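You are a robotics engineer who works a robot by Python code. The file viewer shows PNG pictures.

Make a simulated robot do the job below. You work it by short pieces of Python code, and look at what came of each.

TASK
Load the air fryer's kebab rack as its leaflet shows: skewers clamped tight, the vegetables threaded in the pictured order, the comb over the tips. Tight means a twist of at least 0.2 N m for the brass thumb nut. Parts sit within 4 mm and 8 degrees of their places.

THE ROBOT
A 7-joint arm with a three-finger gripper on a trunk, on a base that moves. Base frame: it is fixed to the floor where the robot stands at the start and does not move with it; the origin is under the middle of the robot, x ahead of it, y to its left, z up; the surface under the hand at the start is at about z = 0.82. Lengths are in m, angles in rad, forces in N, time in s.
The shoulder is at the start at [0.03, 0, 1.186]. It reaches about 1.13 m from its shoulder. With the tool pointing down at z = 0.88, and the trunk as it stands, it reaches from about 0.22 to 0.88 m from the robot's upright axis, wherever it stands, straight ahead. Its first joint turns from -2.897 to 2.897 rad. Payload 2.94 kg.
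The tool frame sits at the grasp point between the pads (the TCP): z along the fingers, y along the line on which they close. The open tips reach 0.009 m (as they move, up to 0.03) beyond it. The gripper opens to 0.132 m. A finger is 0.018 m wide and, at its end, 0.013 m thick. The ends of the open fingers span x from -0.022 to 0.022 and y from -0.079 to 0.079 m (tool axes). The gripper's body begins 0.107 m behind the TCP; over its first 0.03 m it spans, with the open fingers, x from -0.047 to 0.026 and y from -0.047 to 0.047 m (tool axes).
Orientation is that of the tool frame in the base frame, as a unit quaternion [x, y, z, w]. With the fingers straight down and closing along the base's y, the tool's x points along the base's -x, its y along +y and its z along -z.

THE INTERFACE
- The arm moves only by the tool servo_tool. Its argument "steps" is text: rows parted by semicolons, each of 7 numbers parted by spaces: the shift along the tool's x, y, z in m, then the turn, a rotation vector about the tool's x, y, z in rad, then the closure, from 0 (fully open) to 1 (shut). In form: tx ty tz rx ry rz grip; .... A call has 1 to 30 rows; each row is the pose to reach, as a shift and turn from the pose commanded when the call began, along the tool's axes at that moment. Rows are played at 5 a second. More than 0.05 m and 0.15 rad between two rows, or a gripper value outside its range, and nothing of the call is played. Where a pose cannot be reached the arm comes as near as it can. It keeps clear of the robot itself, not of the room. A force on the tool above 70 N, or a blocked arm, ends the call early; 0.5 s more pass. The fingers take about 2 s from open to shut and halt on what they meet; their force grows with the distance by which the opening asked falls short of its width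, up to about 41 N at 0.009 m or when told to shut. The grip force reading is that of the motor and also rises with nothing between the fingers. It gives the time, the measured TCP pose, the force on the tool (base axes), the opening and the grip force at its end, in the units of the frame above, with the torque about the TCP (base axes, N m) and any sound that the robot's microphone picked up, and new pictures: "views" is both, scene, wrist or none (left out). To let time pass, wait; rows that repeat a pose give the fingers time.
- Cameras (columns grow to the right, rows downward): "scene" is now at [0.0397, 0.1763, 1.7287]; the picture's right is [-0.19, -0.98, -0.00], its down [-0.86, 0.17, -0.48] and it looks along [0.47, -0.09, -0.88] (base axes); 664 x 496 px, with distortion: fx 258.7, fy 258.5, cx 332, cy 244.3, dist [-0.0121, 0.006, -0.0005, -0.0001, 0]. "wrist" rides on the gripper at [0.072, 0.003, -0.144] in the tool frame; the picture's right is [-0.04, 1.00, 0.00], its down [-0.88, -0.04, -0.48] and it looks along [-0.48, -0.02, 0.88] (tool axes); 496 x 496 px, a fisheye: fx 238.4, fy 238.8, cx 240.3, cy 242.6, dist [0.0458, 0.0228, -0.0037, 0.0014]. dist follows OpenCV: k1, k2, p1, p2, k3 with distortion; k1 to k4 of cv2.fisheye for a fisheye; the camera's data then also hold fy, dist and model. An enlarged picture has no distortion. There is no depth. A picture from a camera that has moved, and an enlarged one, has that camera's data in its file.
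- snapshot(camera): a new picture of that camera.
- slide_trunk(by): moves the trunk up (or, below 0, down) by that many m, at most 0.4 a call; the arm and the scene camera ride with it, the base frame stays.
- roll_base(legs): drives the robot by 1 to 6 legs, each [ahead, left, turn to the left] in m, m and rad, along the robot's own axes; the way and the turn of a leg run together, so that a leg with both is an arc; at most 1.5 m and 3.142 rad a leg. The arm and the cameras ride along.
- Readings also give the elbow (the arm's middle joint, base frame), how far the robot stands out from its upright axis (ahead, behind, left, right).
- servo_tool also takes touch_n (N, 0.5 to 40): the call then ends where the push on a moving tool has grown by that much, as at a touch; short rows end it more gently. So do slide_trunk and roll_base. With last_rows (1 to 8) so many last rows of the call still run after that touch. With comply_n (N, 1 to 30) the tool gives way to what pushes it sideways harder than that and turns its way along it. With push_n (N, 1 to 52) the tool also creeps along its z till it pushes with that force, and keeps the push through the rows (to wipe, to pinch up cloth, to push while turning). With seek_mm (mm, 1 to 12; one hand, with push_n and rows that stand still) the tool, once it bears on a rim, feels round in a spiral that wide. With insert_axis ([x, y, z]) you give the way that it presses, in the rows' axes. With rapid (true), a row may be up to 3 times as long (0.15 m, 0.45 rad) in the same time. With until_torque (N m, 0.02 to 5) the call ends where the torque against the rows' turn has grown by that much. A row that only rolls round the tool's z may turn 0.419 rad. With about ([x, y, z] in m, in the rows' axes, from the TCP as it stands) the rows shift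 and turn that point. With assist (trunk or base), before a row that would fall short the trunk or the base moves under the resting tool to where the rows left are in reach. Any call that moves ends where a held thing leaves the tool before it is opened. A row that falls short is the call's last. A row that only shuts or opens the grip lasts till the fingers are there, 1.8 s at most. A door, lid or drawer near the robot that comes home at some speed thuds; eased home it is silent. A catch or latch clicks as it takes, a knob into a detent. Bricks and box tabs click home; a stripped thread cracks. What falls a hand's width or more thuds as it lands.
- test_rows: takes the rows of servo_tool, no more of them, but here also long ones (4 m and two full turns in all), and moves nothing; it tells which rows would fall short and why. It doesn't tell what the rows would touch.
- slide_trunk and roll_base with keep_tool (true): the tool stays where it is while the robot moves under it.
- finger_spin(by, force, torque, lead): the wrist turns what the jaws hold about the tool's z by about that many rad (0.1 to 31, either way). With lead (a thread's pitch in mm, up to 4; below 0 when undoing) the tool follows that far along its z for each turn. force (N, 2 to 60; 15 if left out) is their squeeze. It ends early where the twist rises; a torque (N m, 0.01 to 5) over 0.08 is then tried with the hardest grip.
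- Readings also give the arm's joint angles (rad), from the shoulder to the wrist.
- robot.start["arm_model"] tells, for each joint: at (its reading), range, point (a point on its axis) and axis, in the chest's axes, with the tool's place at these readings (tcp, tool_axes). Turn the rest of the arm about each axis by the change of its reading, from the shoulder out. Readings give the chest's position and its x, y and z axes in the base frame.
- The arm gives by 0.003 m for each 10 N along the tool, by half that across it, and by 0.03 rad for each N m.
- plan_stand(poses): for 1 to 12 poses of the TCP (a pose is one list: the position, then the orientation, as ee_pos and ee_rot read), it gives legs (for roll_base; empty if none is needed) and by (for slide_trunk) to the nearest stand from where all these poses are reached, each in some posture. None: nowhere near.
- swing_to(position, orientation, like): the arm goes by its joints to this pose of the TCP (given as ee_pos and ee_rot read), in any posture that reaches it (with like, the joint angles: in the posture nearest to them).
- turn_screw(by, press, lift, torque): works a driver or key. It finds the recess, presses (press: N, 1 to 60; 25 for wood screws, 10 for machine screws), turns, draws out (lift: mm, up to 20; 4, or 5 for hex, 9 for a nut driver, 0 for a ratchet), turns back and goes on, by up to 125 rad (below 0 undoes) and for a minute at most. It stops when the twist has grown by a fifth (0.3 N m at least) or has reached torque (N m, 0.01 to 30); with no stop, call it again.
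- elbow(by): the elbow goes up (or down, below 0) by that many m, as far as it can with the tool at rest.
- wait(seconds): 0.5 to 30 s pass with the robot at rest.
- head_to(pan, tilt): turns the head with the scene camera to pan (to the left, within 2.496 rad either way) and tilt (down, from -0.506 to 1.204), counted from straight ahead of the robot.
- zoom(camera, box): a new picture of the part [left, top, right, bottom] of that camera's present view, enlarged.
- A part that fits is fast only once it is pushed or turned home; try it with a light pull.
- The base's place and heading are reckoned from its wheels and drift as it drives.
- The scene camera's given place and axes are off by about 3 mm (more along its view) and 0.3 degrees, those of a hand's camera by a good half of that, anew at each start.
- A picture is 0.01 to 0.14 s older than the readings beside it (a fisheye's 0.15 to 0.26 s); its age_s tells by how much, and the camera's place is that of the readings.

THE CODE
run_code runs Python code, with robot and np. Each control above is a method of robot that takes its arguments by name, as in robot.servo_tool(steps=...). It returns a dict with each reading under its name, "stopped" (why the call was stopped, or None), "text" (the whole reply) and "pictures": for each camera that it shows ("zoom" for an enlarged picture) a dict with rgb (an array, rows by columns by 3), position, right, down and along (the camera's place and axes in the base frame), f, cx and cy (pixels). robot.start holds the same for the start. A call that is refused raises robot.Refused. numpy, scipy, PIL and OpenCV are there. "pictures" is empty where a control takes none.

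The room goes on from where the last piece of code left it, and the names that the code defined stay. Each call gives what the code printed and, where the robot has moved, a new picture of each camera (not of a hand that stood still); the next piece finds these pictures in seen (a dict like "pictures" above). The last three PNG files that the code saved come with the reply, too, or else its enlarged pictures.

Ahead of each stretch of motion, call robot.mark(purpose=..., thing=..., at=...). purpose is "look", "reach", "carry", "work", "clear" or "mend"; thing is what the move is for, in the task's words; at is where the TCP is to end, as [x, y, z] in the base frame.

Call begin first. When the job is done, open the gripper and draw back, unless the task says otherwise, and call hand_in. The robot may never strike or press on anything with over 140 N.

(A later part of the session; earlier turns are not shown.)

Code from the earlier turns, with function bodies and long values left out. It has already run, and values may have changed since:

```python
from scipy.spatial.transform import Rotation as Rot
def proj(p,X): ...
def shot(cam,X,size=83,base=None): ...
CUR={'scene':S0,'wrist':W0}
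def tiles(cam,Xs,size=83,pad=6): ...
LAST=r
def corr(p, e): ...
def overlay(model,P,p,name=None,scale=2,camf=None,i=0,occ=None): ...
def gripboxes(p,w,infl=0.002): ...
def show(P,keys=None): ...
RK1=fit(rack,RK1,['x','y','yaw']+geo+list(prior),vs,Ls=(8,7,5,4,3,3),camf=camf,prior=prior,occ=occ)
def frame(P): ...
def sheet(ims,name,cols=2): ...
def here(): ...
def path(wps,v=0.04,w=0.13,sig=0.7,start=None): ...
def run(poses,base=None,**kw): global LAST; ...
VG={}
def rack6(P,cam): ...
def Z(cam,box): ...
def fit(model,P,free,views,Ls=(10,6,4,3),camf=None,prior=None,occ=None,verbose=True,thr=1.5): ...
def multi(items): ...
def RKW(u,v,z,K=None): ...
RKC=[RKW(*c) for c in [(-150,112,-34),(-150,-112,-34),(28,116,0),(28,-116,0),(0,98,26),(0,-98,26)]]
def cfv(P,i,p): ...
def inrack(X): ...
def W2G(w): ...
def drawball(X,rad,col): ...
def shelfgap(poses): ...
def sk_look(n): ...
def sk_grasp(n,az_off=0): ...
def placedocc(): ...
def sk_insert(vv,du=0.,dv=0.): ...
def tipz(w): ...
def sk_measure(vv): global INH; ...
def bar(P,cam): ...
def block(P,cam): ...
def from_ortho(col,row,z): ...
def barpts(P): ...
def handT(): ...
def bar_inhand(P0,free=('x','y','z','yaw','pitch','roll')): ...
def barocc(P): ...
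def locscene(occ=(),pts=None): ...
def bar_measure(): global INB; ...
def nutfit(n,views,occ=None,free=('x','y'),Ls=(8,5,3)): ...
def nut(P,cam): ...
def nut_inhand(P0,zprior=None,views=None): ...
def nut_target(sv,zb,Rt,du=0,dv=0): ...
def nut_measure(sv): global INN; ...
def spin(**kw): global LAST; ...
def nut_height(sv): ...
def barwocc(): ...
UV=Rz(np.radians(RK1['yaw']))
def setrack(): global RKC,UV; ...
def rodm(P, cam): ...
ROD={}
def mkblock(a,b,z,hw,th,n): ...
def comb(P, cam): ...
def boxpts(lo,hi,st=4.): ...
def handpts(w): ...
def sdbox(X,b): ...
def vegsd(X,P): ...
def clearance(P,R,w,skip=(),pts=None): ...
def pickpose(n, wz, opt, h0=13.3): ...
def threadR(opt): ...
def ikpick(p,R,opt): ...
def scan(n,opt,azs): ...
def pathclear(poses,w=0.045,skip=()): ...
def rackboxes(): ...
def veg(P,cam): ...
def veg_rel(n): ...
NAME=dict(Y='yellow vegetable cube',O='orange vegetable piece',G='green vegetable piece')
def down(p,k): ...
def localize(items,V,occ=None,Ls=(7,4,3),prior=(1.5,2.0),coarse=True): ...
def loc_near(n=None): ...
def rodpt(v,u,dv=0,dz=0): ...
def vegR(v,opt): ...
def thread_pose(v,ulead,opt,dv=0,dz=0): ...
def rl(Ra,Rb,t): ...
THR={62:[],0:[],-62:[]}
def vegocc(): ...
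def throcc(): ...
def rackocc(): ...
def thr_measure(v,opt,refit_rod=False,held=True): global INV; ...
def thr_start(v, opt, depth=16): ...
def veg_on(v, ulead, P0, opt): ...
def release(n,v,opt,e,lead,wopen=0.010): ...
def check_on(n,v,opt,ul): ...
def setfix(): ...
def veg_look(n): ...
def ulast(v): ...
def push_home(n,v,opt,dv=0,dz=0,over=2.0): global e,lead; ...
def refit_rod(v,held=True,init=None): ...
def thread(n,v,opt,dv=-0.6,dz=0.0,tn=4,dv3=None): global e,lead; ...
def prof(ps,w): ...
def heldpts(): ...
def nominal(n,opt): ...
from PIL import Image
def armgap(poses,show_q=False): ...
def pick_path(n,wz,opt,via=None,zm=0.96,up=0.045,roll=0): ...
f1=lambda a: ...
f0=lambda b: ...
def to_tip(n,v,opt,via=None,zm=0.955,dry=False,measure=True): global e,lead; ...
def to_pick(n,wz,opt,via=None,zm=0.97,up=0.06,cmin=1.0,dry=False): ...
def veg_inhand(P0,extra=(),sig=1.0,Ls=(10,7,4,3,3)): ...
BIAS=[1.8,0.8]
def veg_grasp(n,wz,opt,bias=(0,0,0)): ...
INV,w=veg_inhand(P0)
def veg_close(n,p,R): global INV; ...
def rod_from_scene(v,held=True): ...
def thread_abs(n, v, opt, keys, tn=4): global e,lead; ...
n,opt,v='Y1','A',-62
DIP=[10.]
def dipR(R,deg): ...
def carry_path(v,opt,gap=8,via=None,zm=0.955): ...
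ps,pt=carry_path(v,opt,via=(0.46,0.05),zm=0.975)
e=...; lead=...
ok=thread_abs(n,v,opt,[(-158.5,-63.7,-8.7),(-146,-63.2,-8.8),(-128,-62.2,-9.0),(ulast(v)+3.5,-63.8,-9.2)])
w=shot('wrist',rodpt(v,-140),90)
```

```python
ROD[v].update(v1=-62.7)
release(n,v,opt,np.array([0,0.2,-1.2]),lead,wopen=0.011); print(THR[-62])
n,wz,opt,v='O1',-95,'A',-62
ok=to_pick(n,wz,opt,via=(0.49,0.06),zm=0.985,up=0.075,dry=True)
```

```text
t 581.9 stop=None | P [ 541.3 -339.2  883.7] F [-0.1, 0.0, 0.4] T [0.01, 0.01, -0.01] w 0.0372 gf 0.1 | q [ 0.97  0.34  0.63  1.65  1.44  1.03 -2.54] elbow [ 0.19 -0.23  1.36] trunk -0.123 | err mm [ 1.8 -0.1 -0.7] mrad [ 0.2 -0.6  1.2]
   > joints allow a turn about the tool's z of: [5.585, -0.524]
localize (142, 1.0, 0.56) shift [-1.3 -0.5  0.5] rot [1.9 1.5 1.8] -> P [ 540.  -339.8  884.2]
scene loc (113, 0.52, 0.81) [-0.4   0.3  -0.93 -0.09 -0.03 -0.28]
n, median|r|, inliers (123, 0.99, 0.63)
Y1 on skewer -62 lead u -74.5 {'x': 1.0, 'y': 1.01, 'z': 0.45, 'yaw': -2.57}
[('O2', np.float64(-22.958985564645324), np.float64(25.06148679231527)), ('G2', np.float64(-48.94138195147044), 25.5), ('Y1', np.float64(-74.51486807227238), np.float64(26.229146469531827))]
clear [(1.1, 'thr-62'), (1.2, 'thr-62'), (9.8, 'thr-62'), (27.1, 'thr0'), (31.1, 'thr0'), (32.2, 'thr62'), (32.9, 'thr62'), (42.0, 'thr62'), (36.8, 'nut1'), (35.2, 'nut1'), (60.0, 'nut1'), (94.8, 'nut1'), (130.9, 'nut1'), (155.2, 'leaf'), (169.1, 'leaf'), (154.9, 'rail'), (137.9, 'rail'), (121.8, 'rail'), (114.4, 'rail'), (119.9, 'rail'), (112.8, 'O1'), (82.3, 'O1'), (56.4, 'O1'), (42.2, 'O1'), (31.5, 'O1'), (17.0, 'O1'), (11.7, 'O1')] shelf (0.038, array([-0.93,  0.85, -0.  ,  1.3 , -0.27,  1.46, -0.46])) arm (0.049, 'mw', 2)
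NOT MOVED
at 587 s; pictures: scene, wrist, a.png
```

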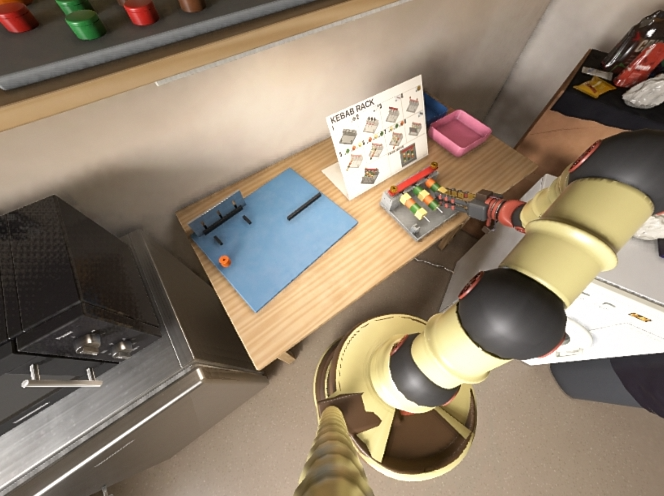

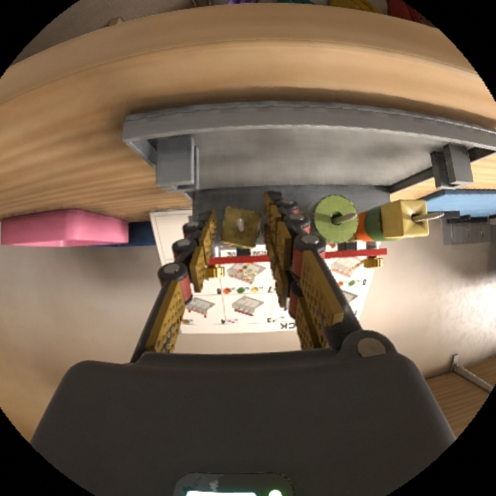

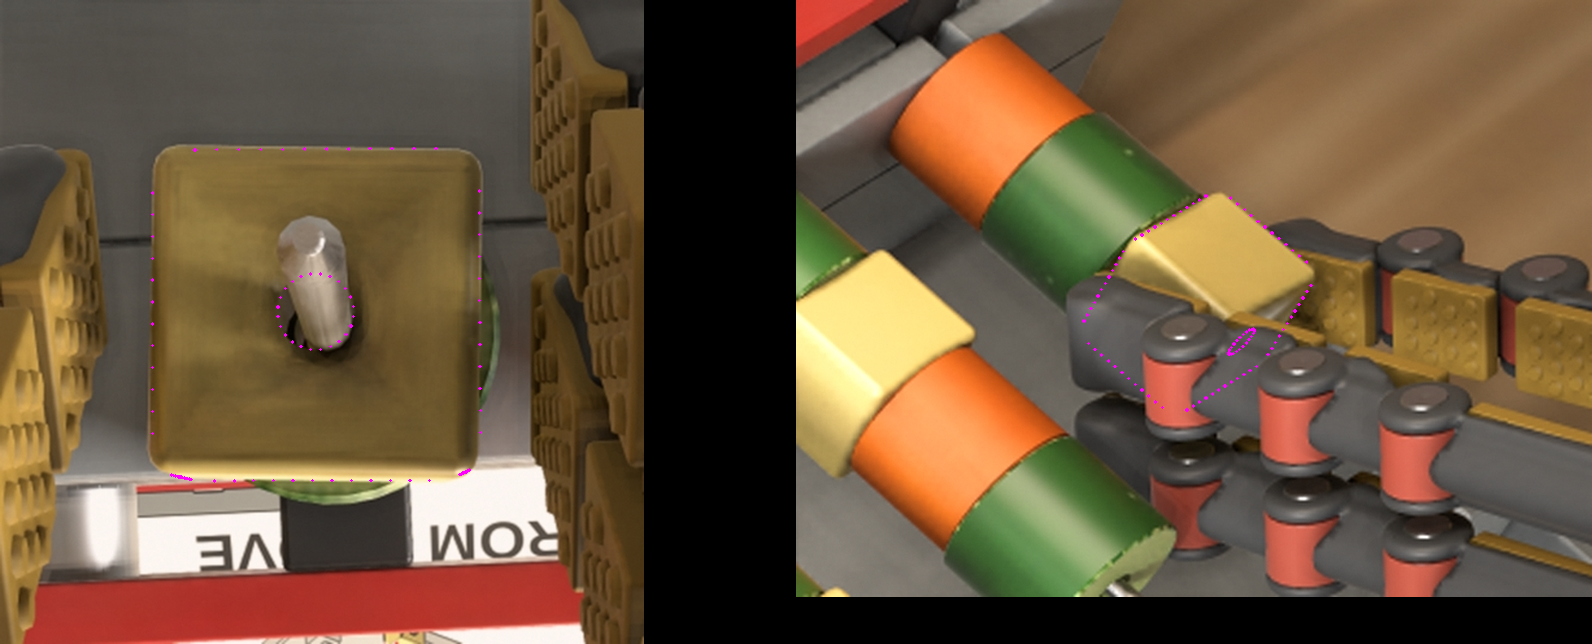

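```python
def cube_angle(v,i,name,opt='A',y0=0,scene=True):
    oc=rackocc(); Vs,ds=locscene(oc); ul=THR[v][i][1]
    best=None; P0=veg_on(v,ul,VG[name],opt); c=frame(P0)[0]-frame(P0)[1][:,2]*.012; w=shot('wrist',c,70); s=corr(shot('scene',c,32),ds); g=gripboxes(CUR['wrist'],LAST['width'],0.001)
    for y in (-20,-10,0,10,20):
        P=dict(P0,yaw=y); P=fit(veg,P,['x','y','z','yaw'],[[w],[s]],Ls=(12,8,5,3),occ=[g,g],prior=dict(x=.7,y=.7,z=1),verbose=False); sc=P['_q'][0]*P['_q'][2]
        if best is None or sc>best[0]: best=(sc,P)
    P=best[1]; print(name,P['_q'],end=' '); show(P,['x','y','z','yaw']); sheet([overlay(veg,P,w,scale=1.3),overlay(veg,P,s,scale=1.2)],'a.png'); return P
P=cube_angle(-62,2,'Y1')
```

```text
scene loc (112, 0.53, 0.82) [-0.39  0.31 -0.95 -0.1  -0.05 -0.33]
Y1 (126, 0.51, 0.82) {'x': 0.92, 'y': 0.99, 'z': -0.1, 'yaw': -5.48}
at 590 s; pictures: a.png
```

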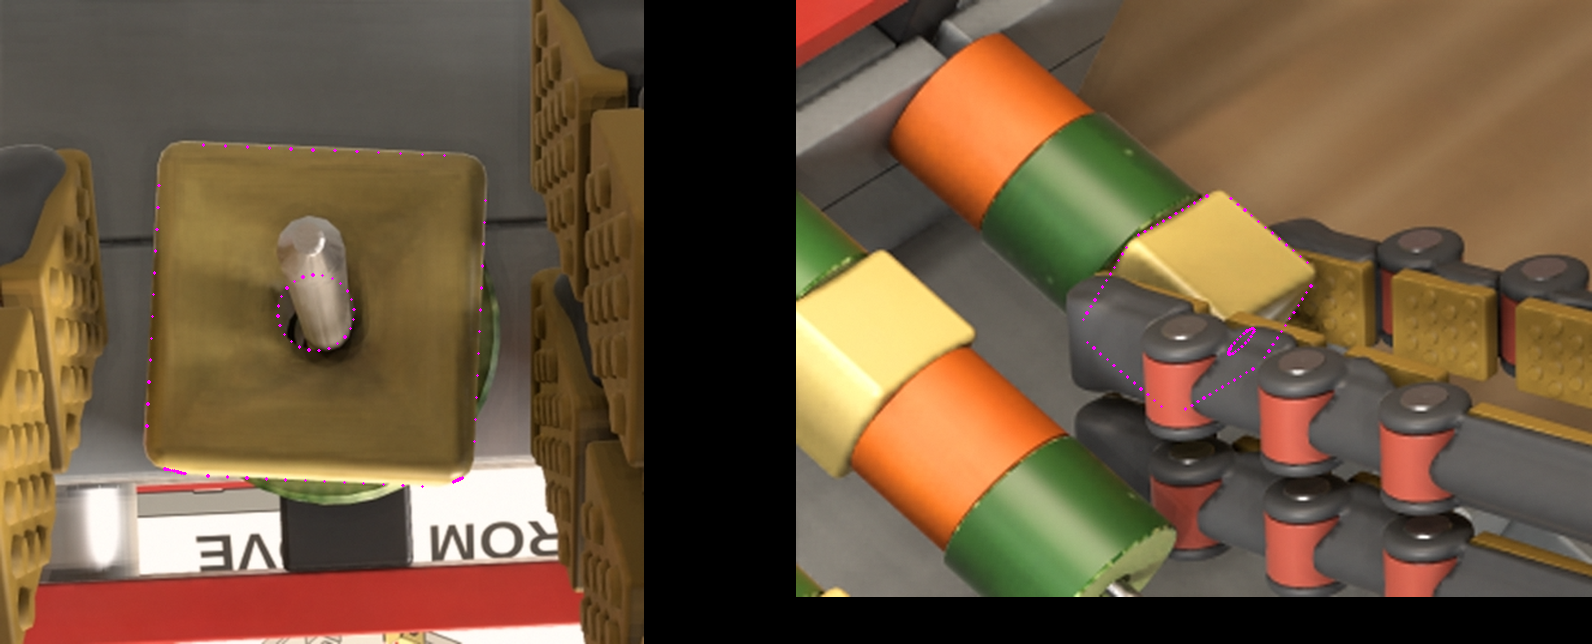

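```python
c=frame(P)[0]-frame(P)[1][:,2]*.012; g=gripboxes(CUR['wrist'],LAST['width'],0.001); Ws=[]
for i in range(8):
    Ws.append(shot('wrist',c,70))
    if i in(3,5): robot.wait(seconds=1.0)
for w in Ws:
    best=max((fit(veg,dict(P,yaw=y),['x','y','yaw'],[[w]],Ls=(12,8,5,3),occ=[g],prior=dict(x=.7,y=.7),verbose=False) for y in(-12,-6,0)),key=lambda Q:Q['_q'][0]*Q['_q'][2]); print(best['_q'],end=' '); show(best,['x','y','yaw'])
overlay(veg,best,Ws[-1],'a.png',scale=1.2)
```

```text
(94, 0.91, 0.61) {'x': 1.16, 'y': 0.49, 'yaw': -15.58}
(91, 0.73, 0.62) {'x': 0.98, 'y': 1.13, 'yaw': -4.67}
(94, 0.99, 0.61) {'x': 1.19, 'y': 0.52, 'yaw': -15.64}
(91, 0.82, 0.65) {'x': 1.12, 'y': 0.84, 'yaw': -9.35}
(90, 0.85, 0.64) {'x': 1.12, 'y': 1.1, 'yaw': -5.46}
(91, 0.99, 0.59) {'x': 1.14, 'y': 0.83, 'yaw': -10.03}
(94, 0.97, 0.56) {'x': 1.11, 'y': 0.57, 'yaw': -15.6}
(93, 0.84, 0.6) {'x': 1.14, 'y': 0.68, 'yaw': -13.06}
at 596 s; pictures: scene, wrist, a.png
```

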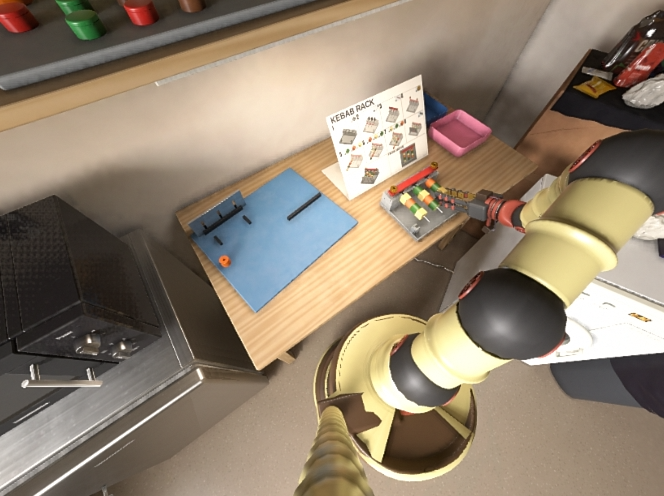

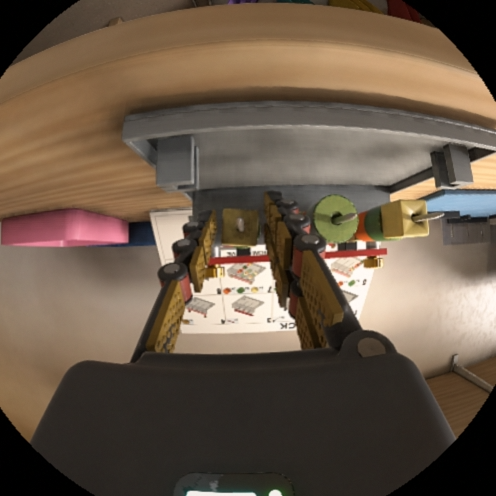

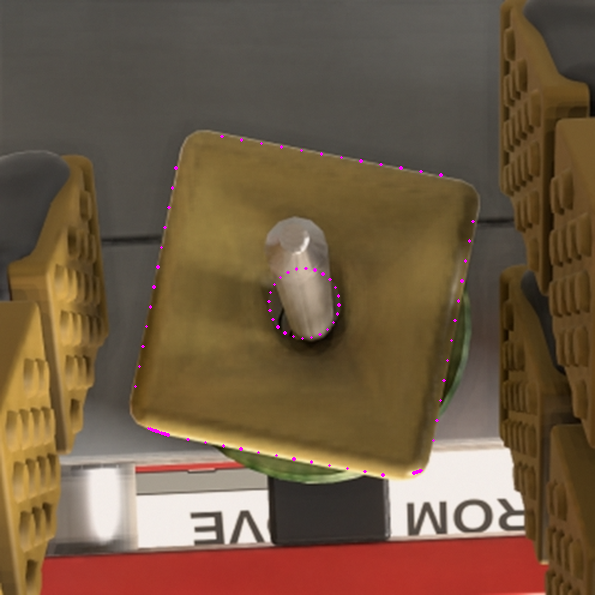

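```python
def tip_px(v):
    # centre of the rod's tip face in the hand frame (y in mm), from a close wrist zoom
    X=rodpt(v,ROD[v]['ut']); w=shot('wrist',X,42); return w,X
def inhand(X):
    T=handT(); return T[1].T@(X-T[0])*1e3
Peq=dict(P,x=1.12,y=0.83,z=0,yaw=-10); o,R=frame(Peq); print('hanging cube centre in hand',inhand(o),inhand(o-R[:,2]*.026),'gripped was',INV['y'],INV['x'],INV['z'])
w,X=tip_px(v); q=proj(w,X)[0]; print(q,w['f']/np.linalg.norm(X-w['position'])*1e-3,'px/mm'); TIP0=w
Image.fromarray(w['rgb']).resize((992,992),Image.BICUBIC).save('a.png')
```

```text
hanging cube centre in hand [  0.0234  -0.1433 -14.3395] [-13.0673  -0.2474 -36.8033] gripped was 0.1795251965469383 -0.8846953041596468 -14.553972484113773
[251.5021 252.5701] 15.426772214056227 px/mm
at 599 s; pictures: a.png
```

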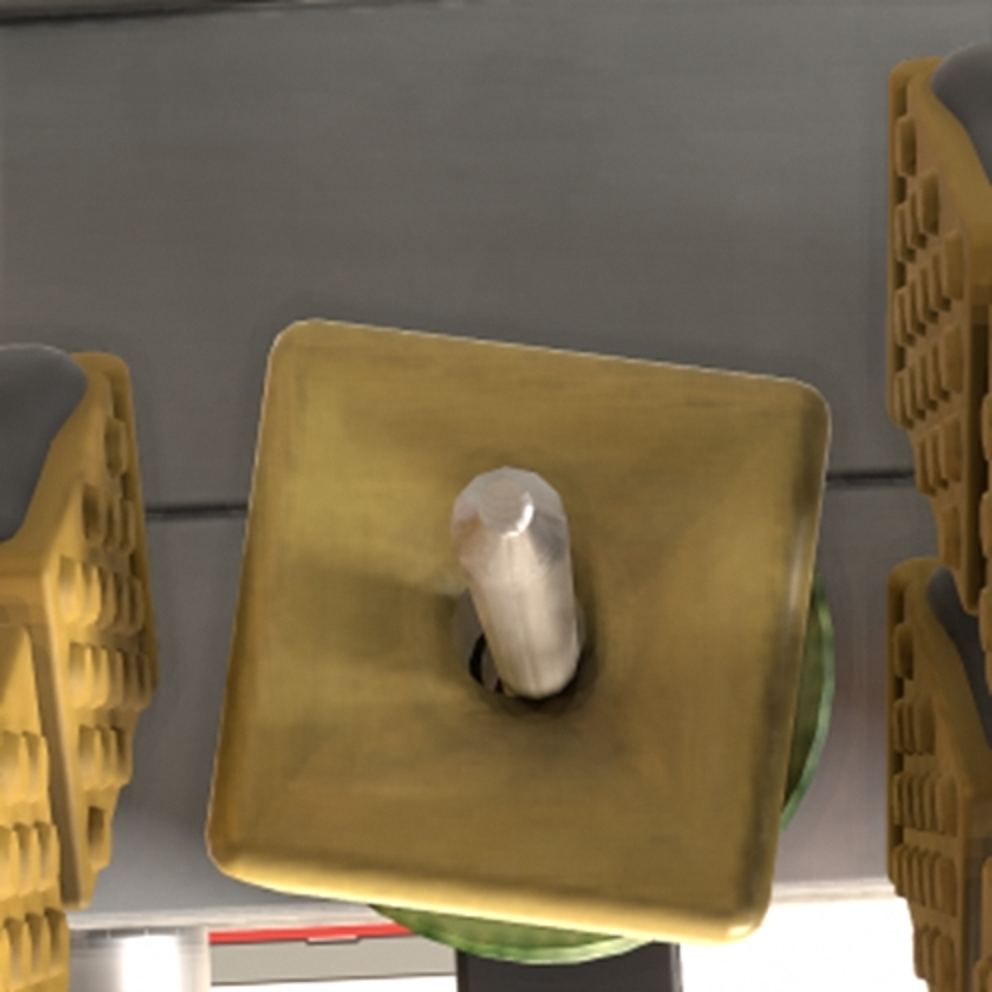

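```python
BOX=[205,195,275,265]; A0=Z('wrist',BOX)
Ph,Rh=here(); p=Ph+UV@np.array([0,0.7,0])*1e-3
robot.mark(purpose='mend',thing=NAME['Y'],at=list(p))
r=run([(p,Rh,W2G(0.0235))]); A1=Z('wrist',BOX)
Image.fromarray(np.concatenate([A0['rgb'],A1['rgb']],1)).resize((1786,893),Image.BICUBIC).save('a.png')
```

```text
t 602.2 stop=None | P [ 540.3 -339.7  883.6] F [-0.7, 0.2, 0.3] T [0.02, -0.02, 0.0] w 0.0262 gf 11.3 | q [ 0.97  0.34  0.63  1.66  1.44  1.03 -2.54] elbow [ 0.19 -0.23  1.36] trunk -0.123 | err mm [ 0.6 -0.6 -0.5] mrad [-0.9 -2.2 -3.9]
   > joints allow a turn about the tool's z of: [5.585, -0.524]
at 603 s; pictures: scene, wrist, a.png
```

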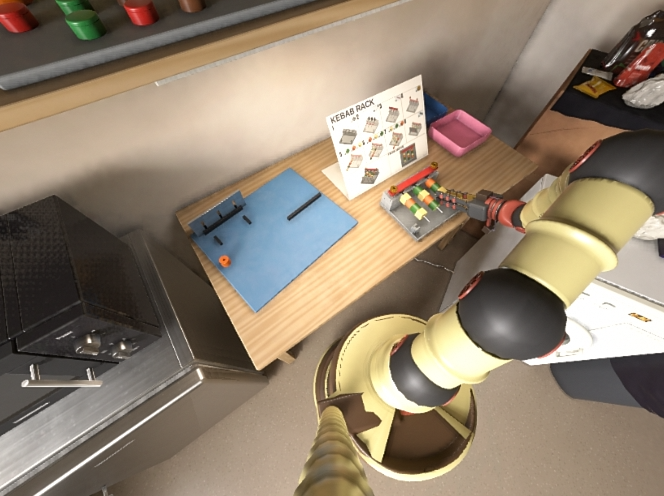

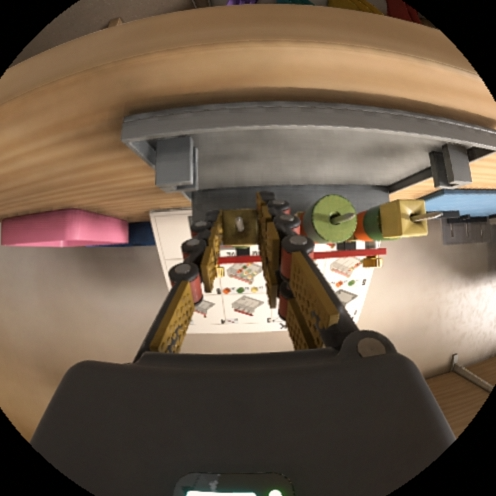

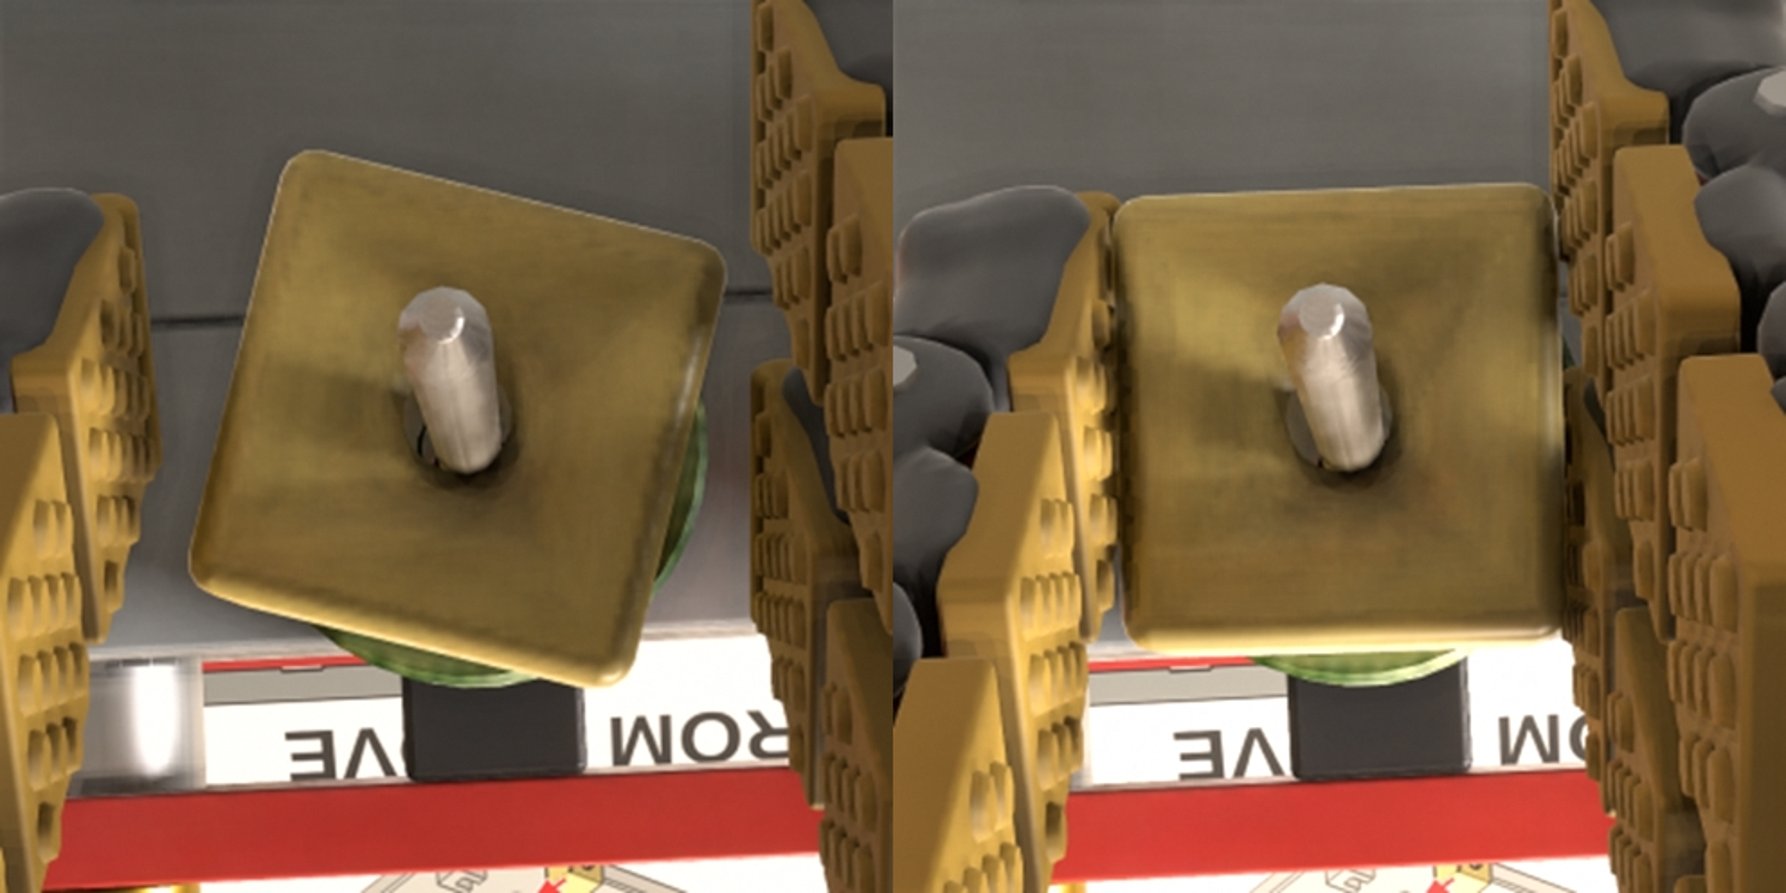

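```python
Ph,Rh=here(); robot.mark(purpose='clear',thing=NAME['Y'],at=list(Ph+[0,0,0.05]))
r=run([(Ph,Rh,W2G(0.0376))])
oc=rackocc(); localize([(rack6,RK1)]+[(rodm,ROD[k]) for k in ROD],tiles('wrist',RKC,90),occ=oc)
def swing(P,N=7):
    c=frame(P)[0]-frame(P)[1][:,2]*.012; g=gripboxes(CUR['wrist'],LAST['width'],0.001); Ws=[shot('wrist',c,70) for i in range(N)]
    for w in Ws:
        best=max((fit(veg,dict(P,yaw=y),['x','y','yaw'],[[w]],Ls=(12,8,5,3),occ=[g],prior=dict(x=.7,y=.7),verbose=False) for y in(-6,0,6)),key=lambda Q:Q['_q'][0]*Q['_q'][2]); print(best['_q'],end=' '); show(best,['x','y','yaw'])
    overlay(veg,best,Ws[-1],'a.png',scale=1.2)
swing(dict(P,y=0.8))
```

```text
t 603.9 stop=None | P [ 540.5 -339.4  883.7] F [0.2, -0.1, 0.0] T [0.01, 0.02, -0.05] w 0.0380 gf 0.1 | q [ 0.97  0.34  0.63  1.66  1.44  1.03 -2.53] elbow [ 0.19 -0.23  1.36] trunk -0.123 | err mm [0.2 0.3 0. ] mrad [ 1.1  1.  -0.1]
   > mean force: [0.17, 0.08, -0.11]
   > joints allow a turn about the tool's z of: [5.585, -0.524]
localize (141, 1.11, 0.53) shift [-1.4  0.   0.9] rot [3.1 1.3 0.7] -> P [ 539.1 -339.4  884.6]
(96, 1.13, 0.53) {'x': 0.91, 'y': 0.71, 'yaw': 1.1}
(96, 1.15, 0.53) {'x': 0.92, 'y': 0.71, 'yaw': 1.13}
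(96, 1.1, 0.54) {'x': 0.9, 'y': 0.71, 'yaw': 1.08}
(95, 1.12, 0.54) {'x': 0.9, 'y': 0.7, 'yaw': 1.03}
(96, 1.13, 0.52) {'x': 0.91, 'y': 0.71, 'yaw': 1.14}
(96, 1.14, 0.52) {'x': 0.89, 'y': 0.7, 'yaw': 1.07}
(95, 1.17, 0.52) {'x': 0.9, 'y': 0.71, 'yaw': 1.13}
at 604 s; pictures: scene, wrist, a.png
```

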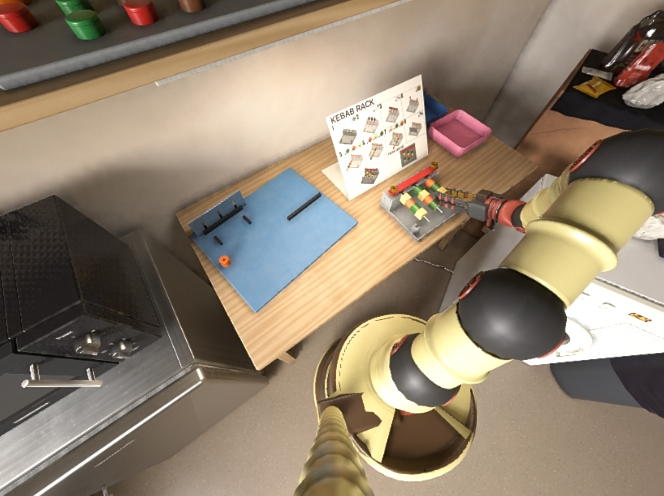

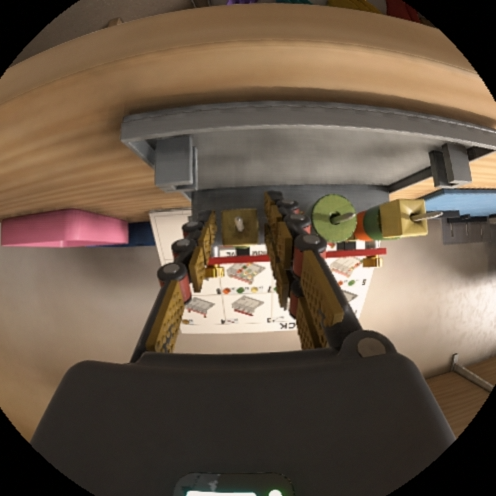

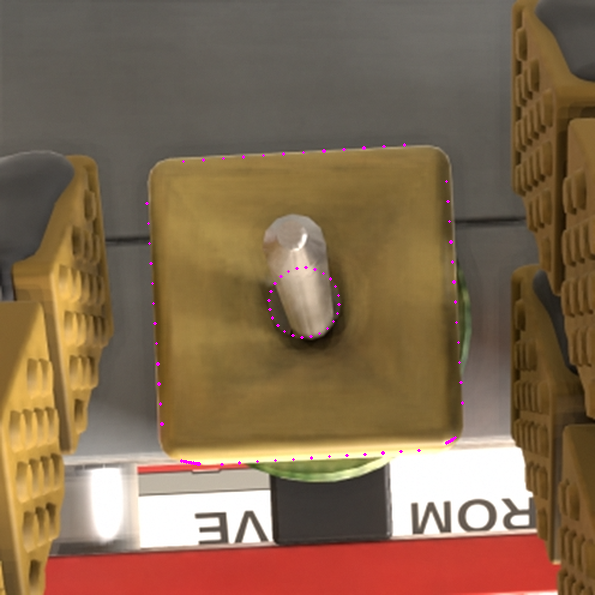

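```python
THR[-62][-1]=('Y1',-75.3,26.2); ROD[-62].update(v1=-63.3)
ok=to_pick(n,wz,opt,via=(0.49,0.06),zm=0.985,up=0.075,cmin=0.5); print(ok)
Vs,ds=locscene(rackocc()); s=corr(shot('scene',RKW(-80,0,-10),90),ds); overlay(multi([(rodm,ROD[k]) for k in ROD]),{},s,'b.png',scale=1.8)
```

```text
clear [(2.1, 'thr-62'), (2.3, 'thr-62'), (10.4, 'thr-62'), (27.3, 'thr0'), (31.6, 'thr0'), (32.4, 'thr62'), (33.2, 'thr62'), (42.8, 'thr62'), (37.2, 'nut1'), (35.2, 'nut1'), (60.3, 'nut1'), (95.0, 'nut1'), (130.3, 'nut1'), (155.1, 'leaf'), (168.6, 'leaf'), (154.6, 'rail'), (137.6, 'rail'), (121.8, 'rail'), (114.2, 'rail'), (119.6, 'rail'), (112.9, 'O1'), (81.9, 'O1'), (56.5, 'O1'), (42.1, 'O1'), (31.6, 'O1'), (17.3, 'O1'), (11.9, 'O1')] shelf (0.038, array([-0.93,  0.85, -0.  ,  1.3 , -0.27,  1.46, -0.46])) arm (0.049, 'mw', 2)
27 rows: every row is in reach
t 610.3 stop=None | P [454.7 456.1 898.2] F [0.5, 0.2, -0.1] T [0.02, 0.04, 0.02] w 0.0425 gf 0.0 | q [-0.94  0.78  0.09  1.27 -0.27  1.45 -0.45] elbow [0.24 0.29 1.33] trunk -0.123 | err mm [ 1.5  4.  -4.3] mrad [-6.  -5.5  1.7]
   > joints allow a turn about the tool's z of: [3.316, -2.443]
localize (150, 0.57, 0.87) shift [-0.3 -1.   0.9] rot [-1.2 -2.6  2.6] -> P [454.4 455.1 899. ]
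n, median|r|, inliers (96, 0.46, 0.96)
O1 change [0.05, -0.03]
True
scene loc (157, 0.44, 0.88) [-0.28  0.23 -0.76 -0.12  0.07 -0.54]
at 610 s; pictures: scene, wrist, a.png, b.png
```

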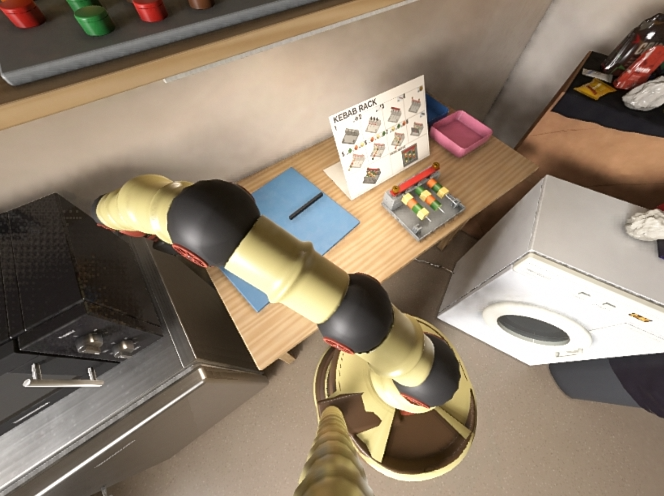

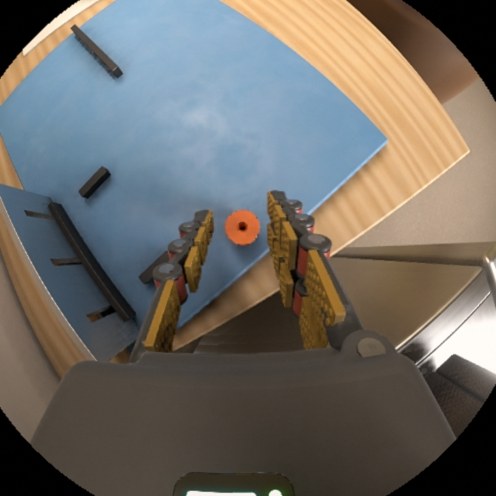

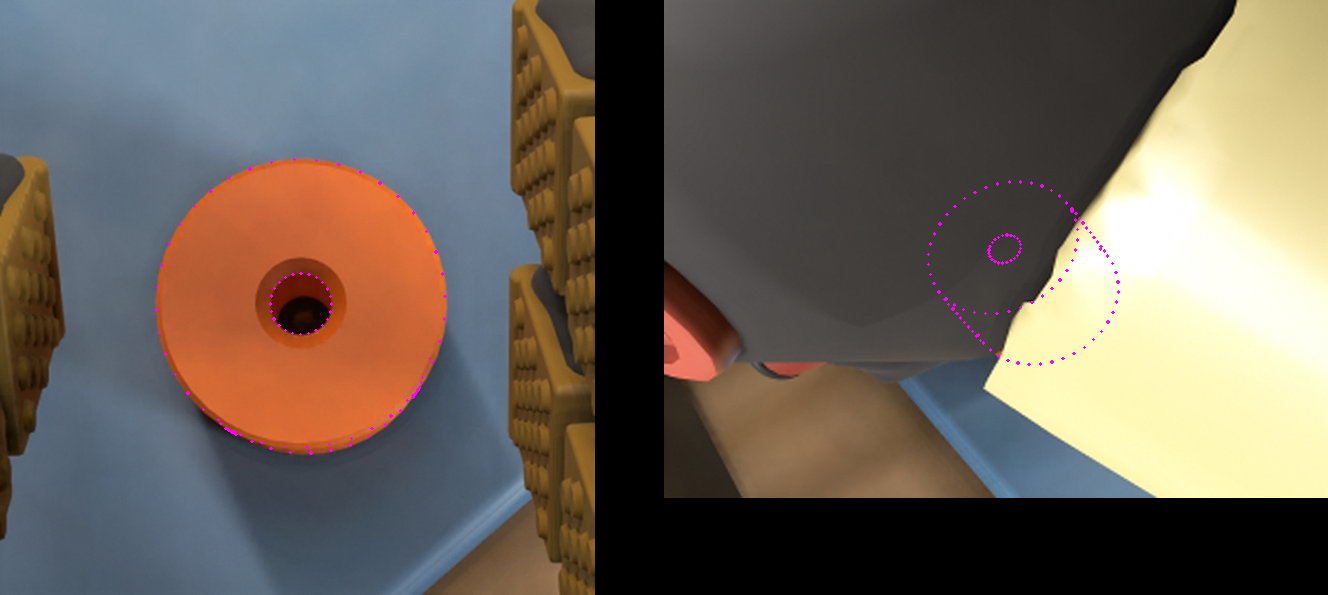

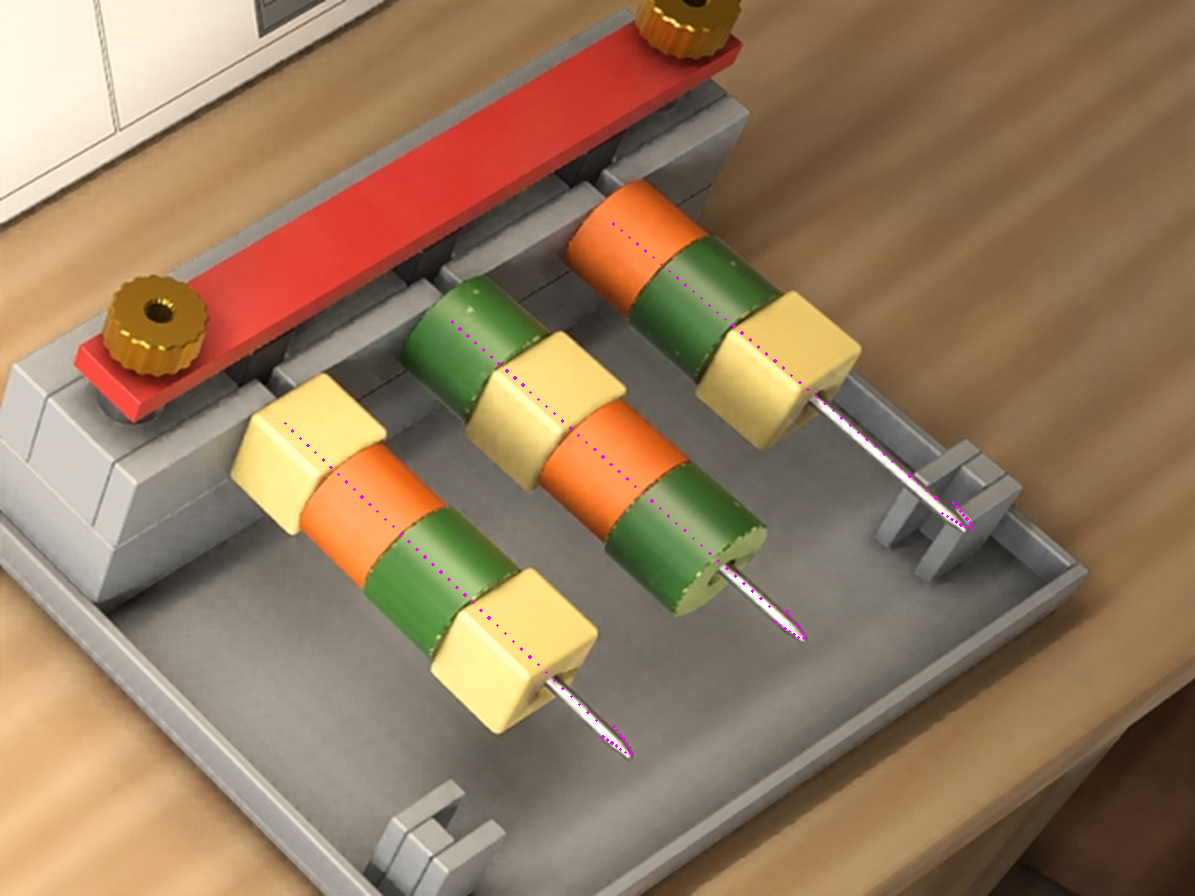

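```python
ok=veg_grasp(n,wz,opt,bias=(0,0.0,0)); print(ok)
ROD[v]=rod_from_scene(v); ROD[v].update(v0=-62.2)
```

```text
clear at grip (np.float64(33.6), 'B2')
t 612.6 stop=None | P [453.6 450.4 871. ] F [-1.0, 0.2, -0.3] T [0.01, 0.0, -0.02] w 0.0425 gf 0.0 | q [-0.93  0.79  0.12  1.29 -0.26  1.4  -0.45] elbow [0.25 0.29 1.32] trunk -0.123 | err mm [ 0.4 -1.7  0.6] mrad [4.2 3.4 2.8]
   > joints allow a turn about the tool's z of: [3.316, -2.443]
localize (161, 0.87, 0.7) shift [-0.6 -0.9  0.9] rot [-0.2  0.2  1.5] -> P [453.  449.6 872. ]
left to go, world [ 0.2614  2.5166 -1.5392]
t 613.7 stop=None | P [454.1 451.5 871.2] F [-0.1, 0.2, 0.9] T [0.01, 0.02, 0.01] w 0.0290 gf 18.2 | q [-0.93  0.8   0.12  1.28 -0.26  1.4  -0.45] elbow [0.25 0.29 1.32] trunk -0.123 | err mm [ 0.9 -0.6 -0.1] mrad [-1.   0.8 -3.8]
   > joints allow a turn about the tool's z of: [3.316, -2.443]
localize (176, 0.93, 0.62) shift [-0.9 -0.2  0.4] rot [2.  2.8 3. ] -> P [453.3 451.3 871.5]
{'x': -2.37, 'y': 0.01, 'z': -16.87, 'yaw': 0.29, 'pitch': 29.75, 'roll': 0.58}
n, median|r|, inliers (86, 0.98, 0.55)
{'x': -2.64, 'y': -0.02, 'z': -17.39, 'pitch': 29.67, 'roll': 0.47}
True
scene loc (155, 0.4, 0.88) [-0.34  0.15 -0.79 -0.15  0.18 -0.46]
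rod (28, 1.45, 0.39) {'v0': -62.37, 'z0': -9.2, 'v1': -62.58, 'z1': -9.2, 'ut': -154.86}
at 614 s; pictures: scene, wrist, a.png, b.png
```

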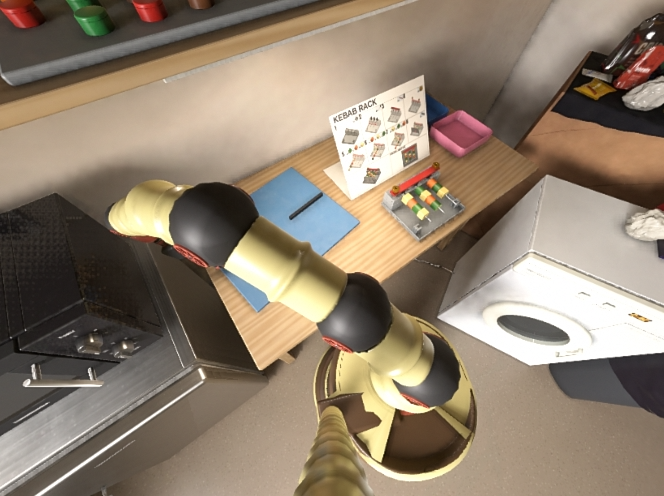

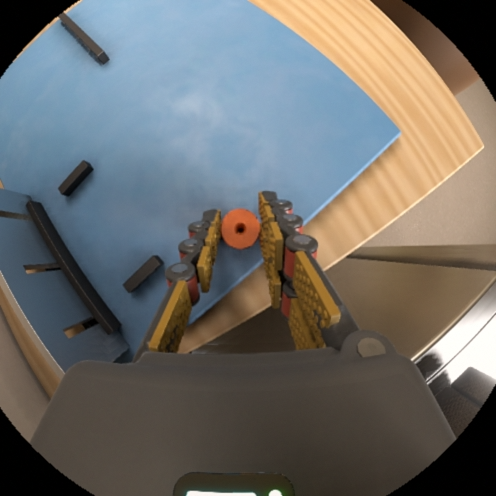

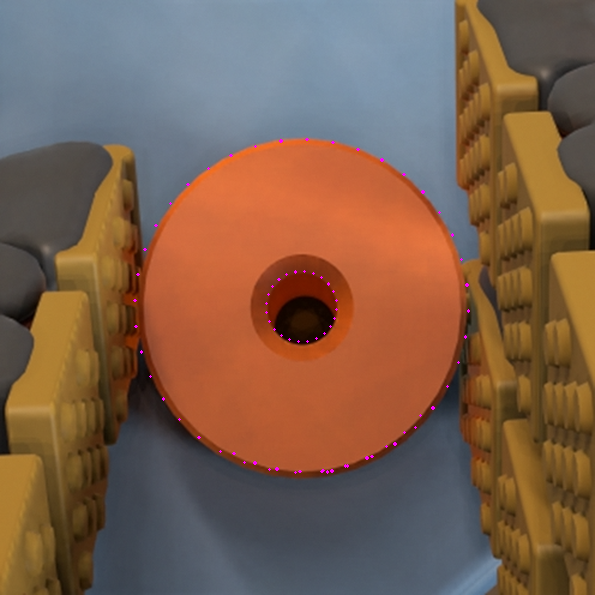

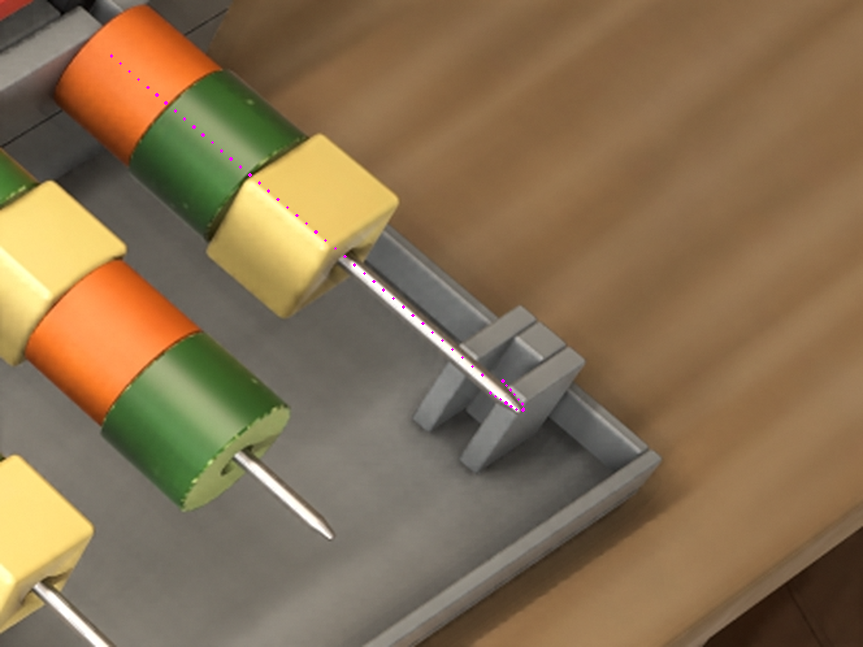

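```python
ROD[v].update(v1=-62.3); INV.update(z=-16.8,x=-2.2,roll=0.1,pitch=30); BIAS[:]=[1.2,1.0]; DIP[0]=4.
carry_path.__defaults__=(9.5,None,0.955)
ok=to_tip(n,v,opt,via=(0.44,0.03),zm=0.975); print(ok)
if ok: lead,e=thr_measure(v,opt); print(lead)
```

```text
clear [(np.float64(40.4), 'mw'), (np.float64(50.2), 'mw')] (np.float64(12.9), 'rod-62') shelf (0.044, array([ 1.15,  0.35,  0.63,  1.65,  1.29,  1.12, -2.56])) arm (0.05, 'mw', 1)
28 rows: every row is in reach
t 620.5 stop=None | P [ 448.9 -374.6  884.9] F [0.2, 0.1, 0.2] T [0.01, 0.0, -0.02] w 0.0290 gf 17.6 | q [ 1.16  0.24  0.78  1.6   1.28  1.13 -2.54] elbow [ 0.13 -0.24  1.36] trunk -0.123 | err mm [-6.2  0.5 -1.6] mrad [-2.2  1.8 -5.1]
   > joints allow a turn about the tool's z of: [5.585, -0.524]
localize (76, 0.9, 0.58) shift [-0.  -1.7  2.1] rot [-1.8 -1.5  0. ] -> P [ 448.8 -376.4  887. ]
scene loc (156, 0.46, 0.85) [-0.28  0.18 -0.78 -0.07  0.03 -0.51]
rod (29, 1.3, 0.48) {'v0': -62.5, 'z0': -8.92, 'v1': -62.42, 'z1': -8.59, 'ut': -154.86}
n, median|r|, inliers (106, 0.69, 0.59)
{'x': -2.42, 'y': -0.03, 'z': -16.59, 'pitch': 29.63, 'roll': -0.47}
lead u -170.6 offset v,z [2.62 1.48] trail [2.5  1.69] rot deg [-0.3 -0.5  0.2]
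True
localize (77, 1.3, 0.47) shift [-0.5 -1.   0.5] rot [-0.6 -0.3  0.4] -> P [ 448.4 -377.3  887.5]
scene loc (156, 0.47, 0.86) [-0.26  0.18 -0.75 -0.07  0.02 -0.52]
rod (29, 1.31, 0.45) {'v0': -62.5, 'z0': -8.92, 'v1': -62.42, 'z1': -8.59, 'ut': -154.86}
n, median|r|, inliers (105, 0.89, 0.68)
{'x': -2.1, 'y': -0.04, 'z': -15.9, 'pitch': 29.6, 'roll': -0.46}
lead u -172.2 offset v,z [1.95 2.05] trail [1.83 2.27] rot deg [-0.3 -0.5  0.2]
[-172.1764  -60.3584   -7.1505]
at 620 s; pictures: scene, wrist, a.png
```

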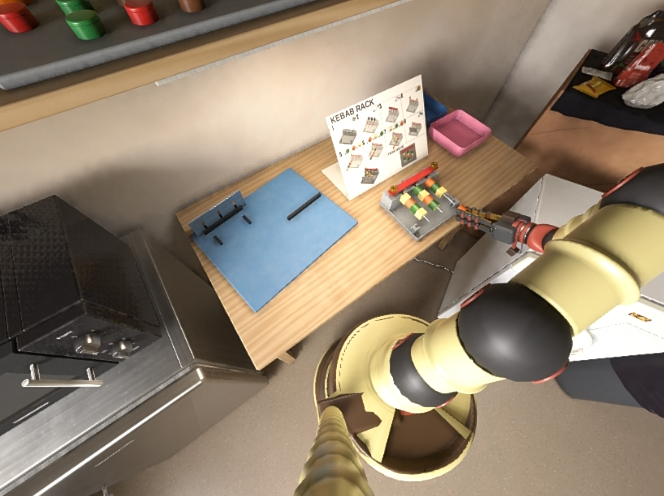

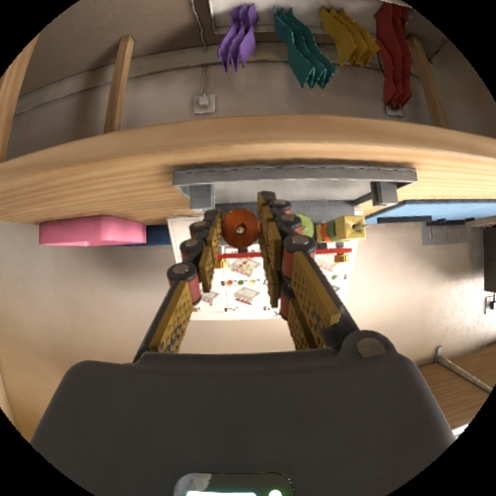

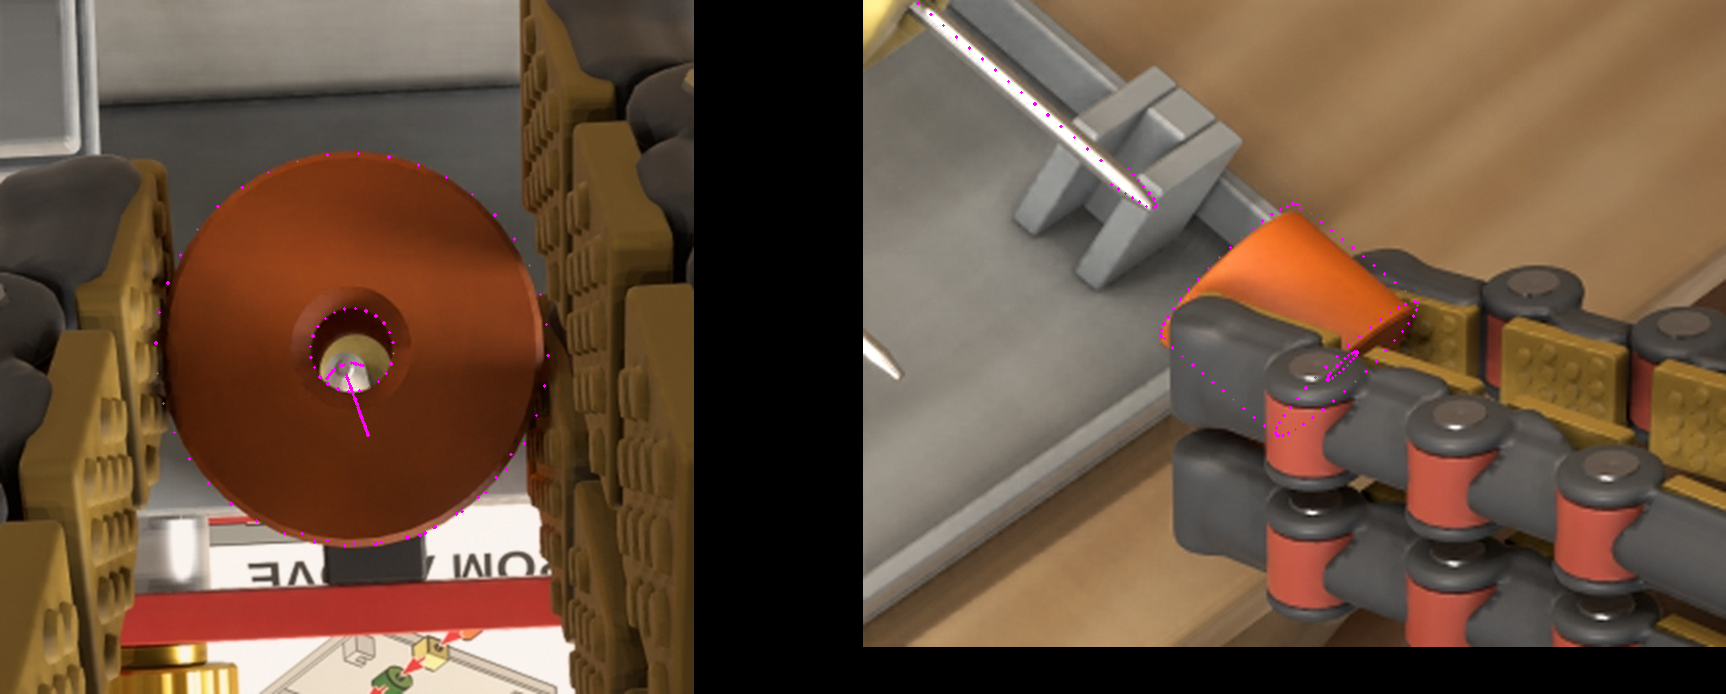

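```python
INV.update(z=-16.6,x=-2.4)
ok=thread_abs(n,v,opt,[(-163,-62.6,-8.8),(-147,-63.0,-8.9),(ulast(v)+5.5,-63.8,-9.0)]); print(ok,e)
w=shot('wrist',rodpt(v,-140),90); overlay(rodm,ROD[v],w,'b.png',scale=1.2)
```

```text
17 rows; clear (np.float64(8.1), 'guide-1')
t 624.6 stop=stopped in row 17: the force on the tool changed by as much as was asked; the commanded pose now lies on the row's line, as far along as the tool got | P [ 515.7 -349.   885.2] F [-1.4, -0.2, -0.1] T [-0.03, 0.02, 0.0] w 0.0290 gf 17.5 | q [ 1.02  0.25  0.79  1.57  1.4   1.07 -2.52] elbow [ 0.17 -0.23  1.36] trunk -0.123 | err mm [-2.9  0.6 -0.2] mrad [ 2.8 -2.7 -4.2]
   > joints allow a turn about the tool's z of: [5.585, -0.524]
   > stopped in row 17: the force on the tool changed by as much as was asked; the commanded pose now lies on the row's line, as far along as the tool got
localize (122, 1.06, 0.52) shift [-1.8 -0.5  0.9] rot [-1.3  1.   1.1] -> P [ 513.8 -349.5  886.1]
scene loc (112, 0.5, 0.85) [-0.39  0.3  -0.89 -0.11 -0.03 -0.28]
rod (21, 0.2, 0.95) {'v0': -62.2, 'z0': -9.14, 'v1': -62.34, 'z1': -9.99, 'ut': -154.86}
n, median|r|, inliers (110, 0.86, 0.61)
{'x': -2.09, 'y': 0.06, 'z': -16.07, 'pitch': 30.38, 'roll': 0.1}
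lead u -100.9 offset v,z [-0.02  1.36] trail [0.33 0.97] rot deg [ 0.8  0.9 -0. ]
lead [-100.9  -62.3   -7.8] gap to the one before -0.6
True [ 0.     -0.0161  1.3621]
at 626 s; pictures: scene, wrist, a.png, b.png
```

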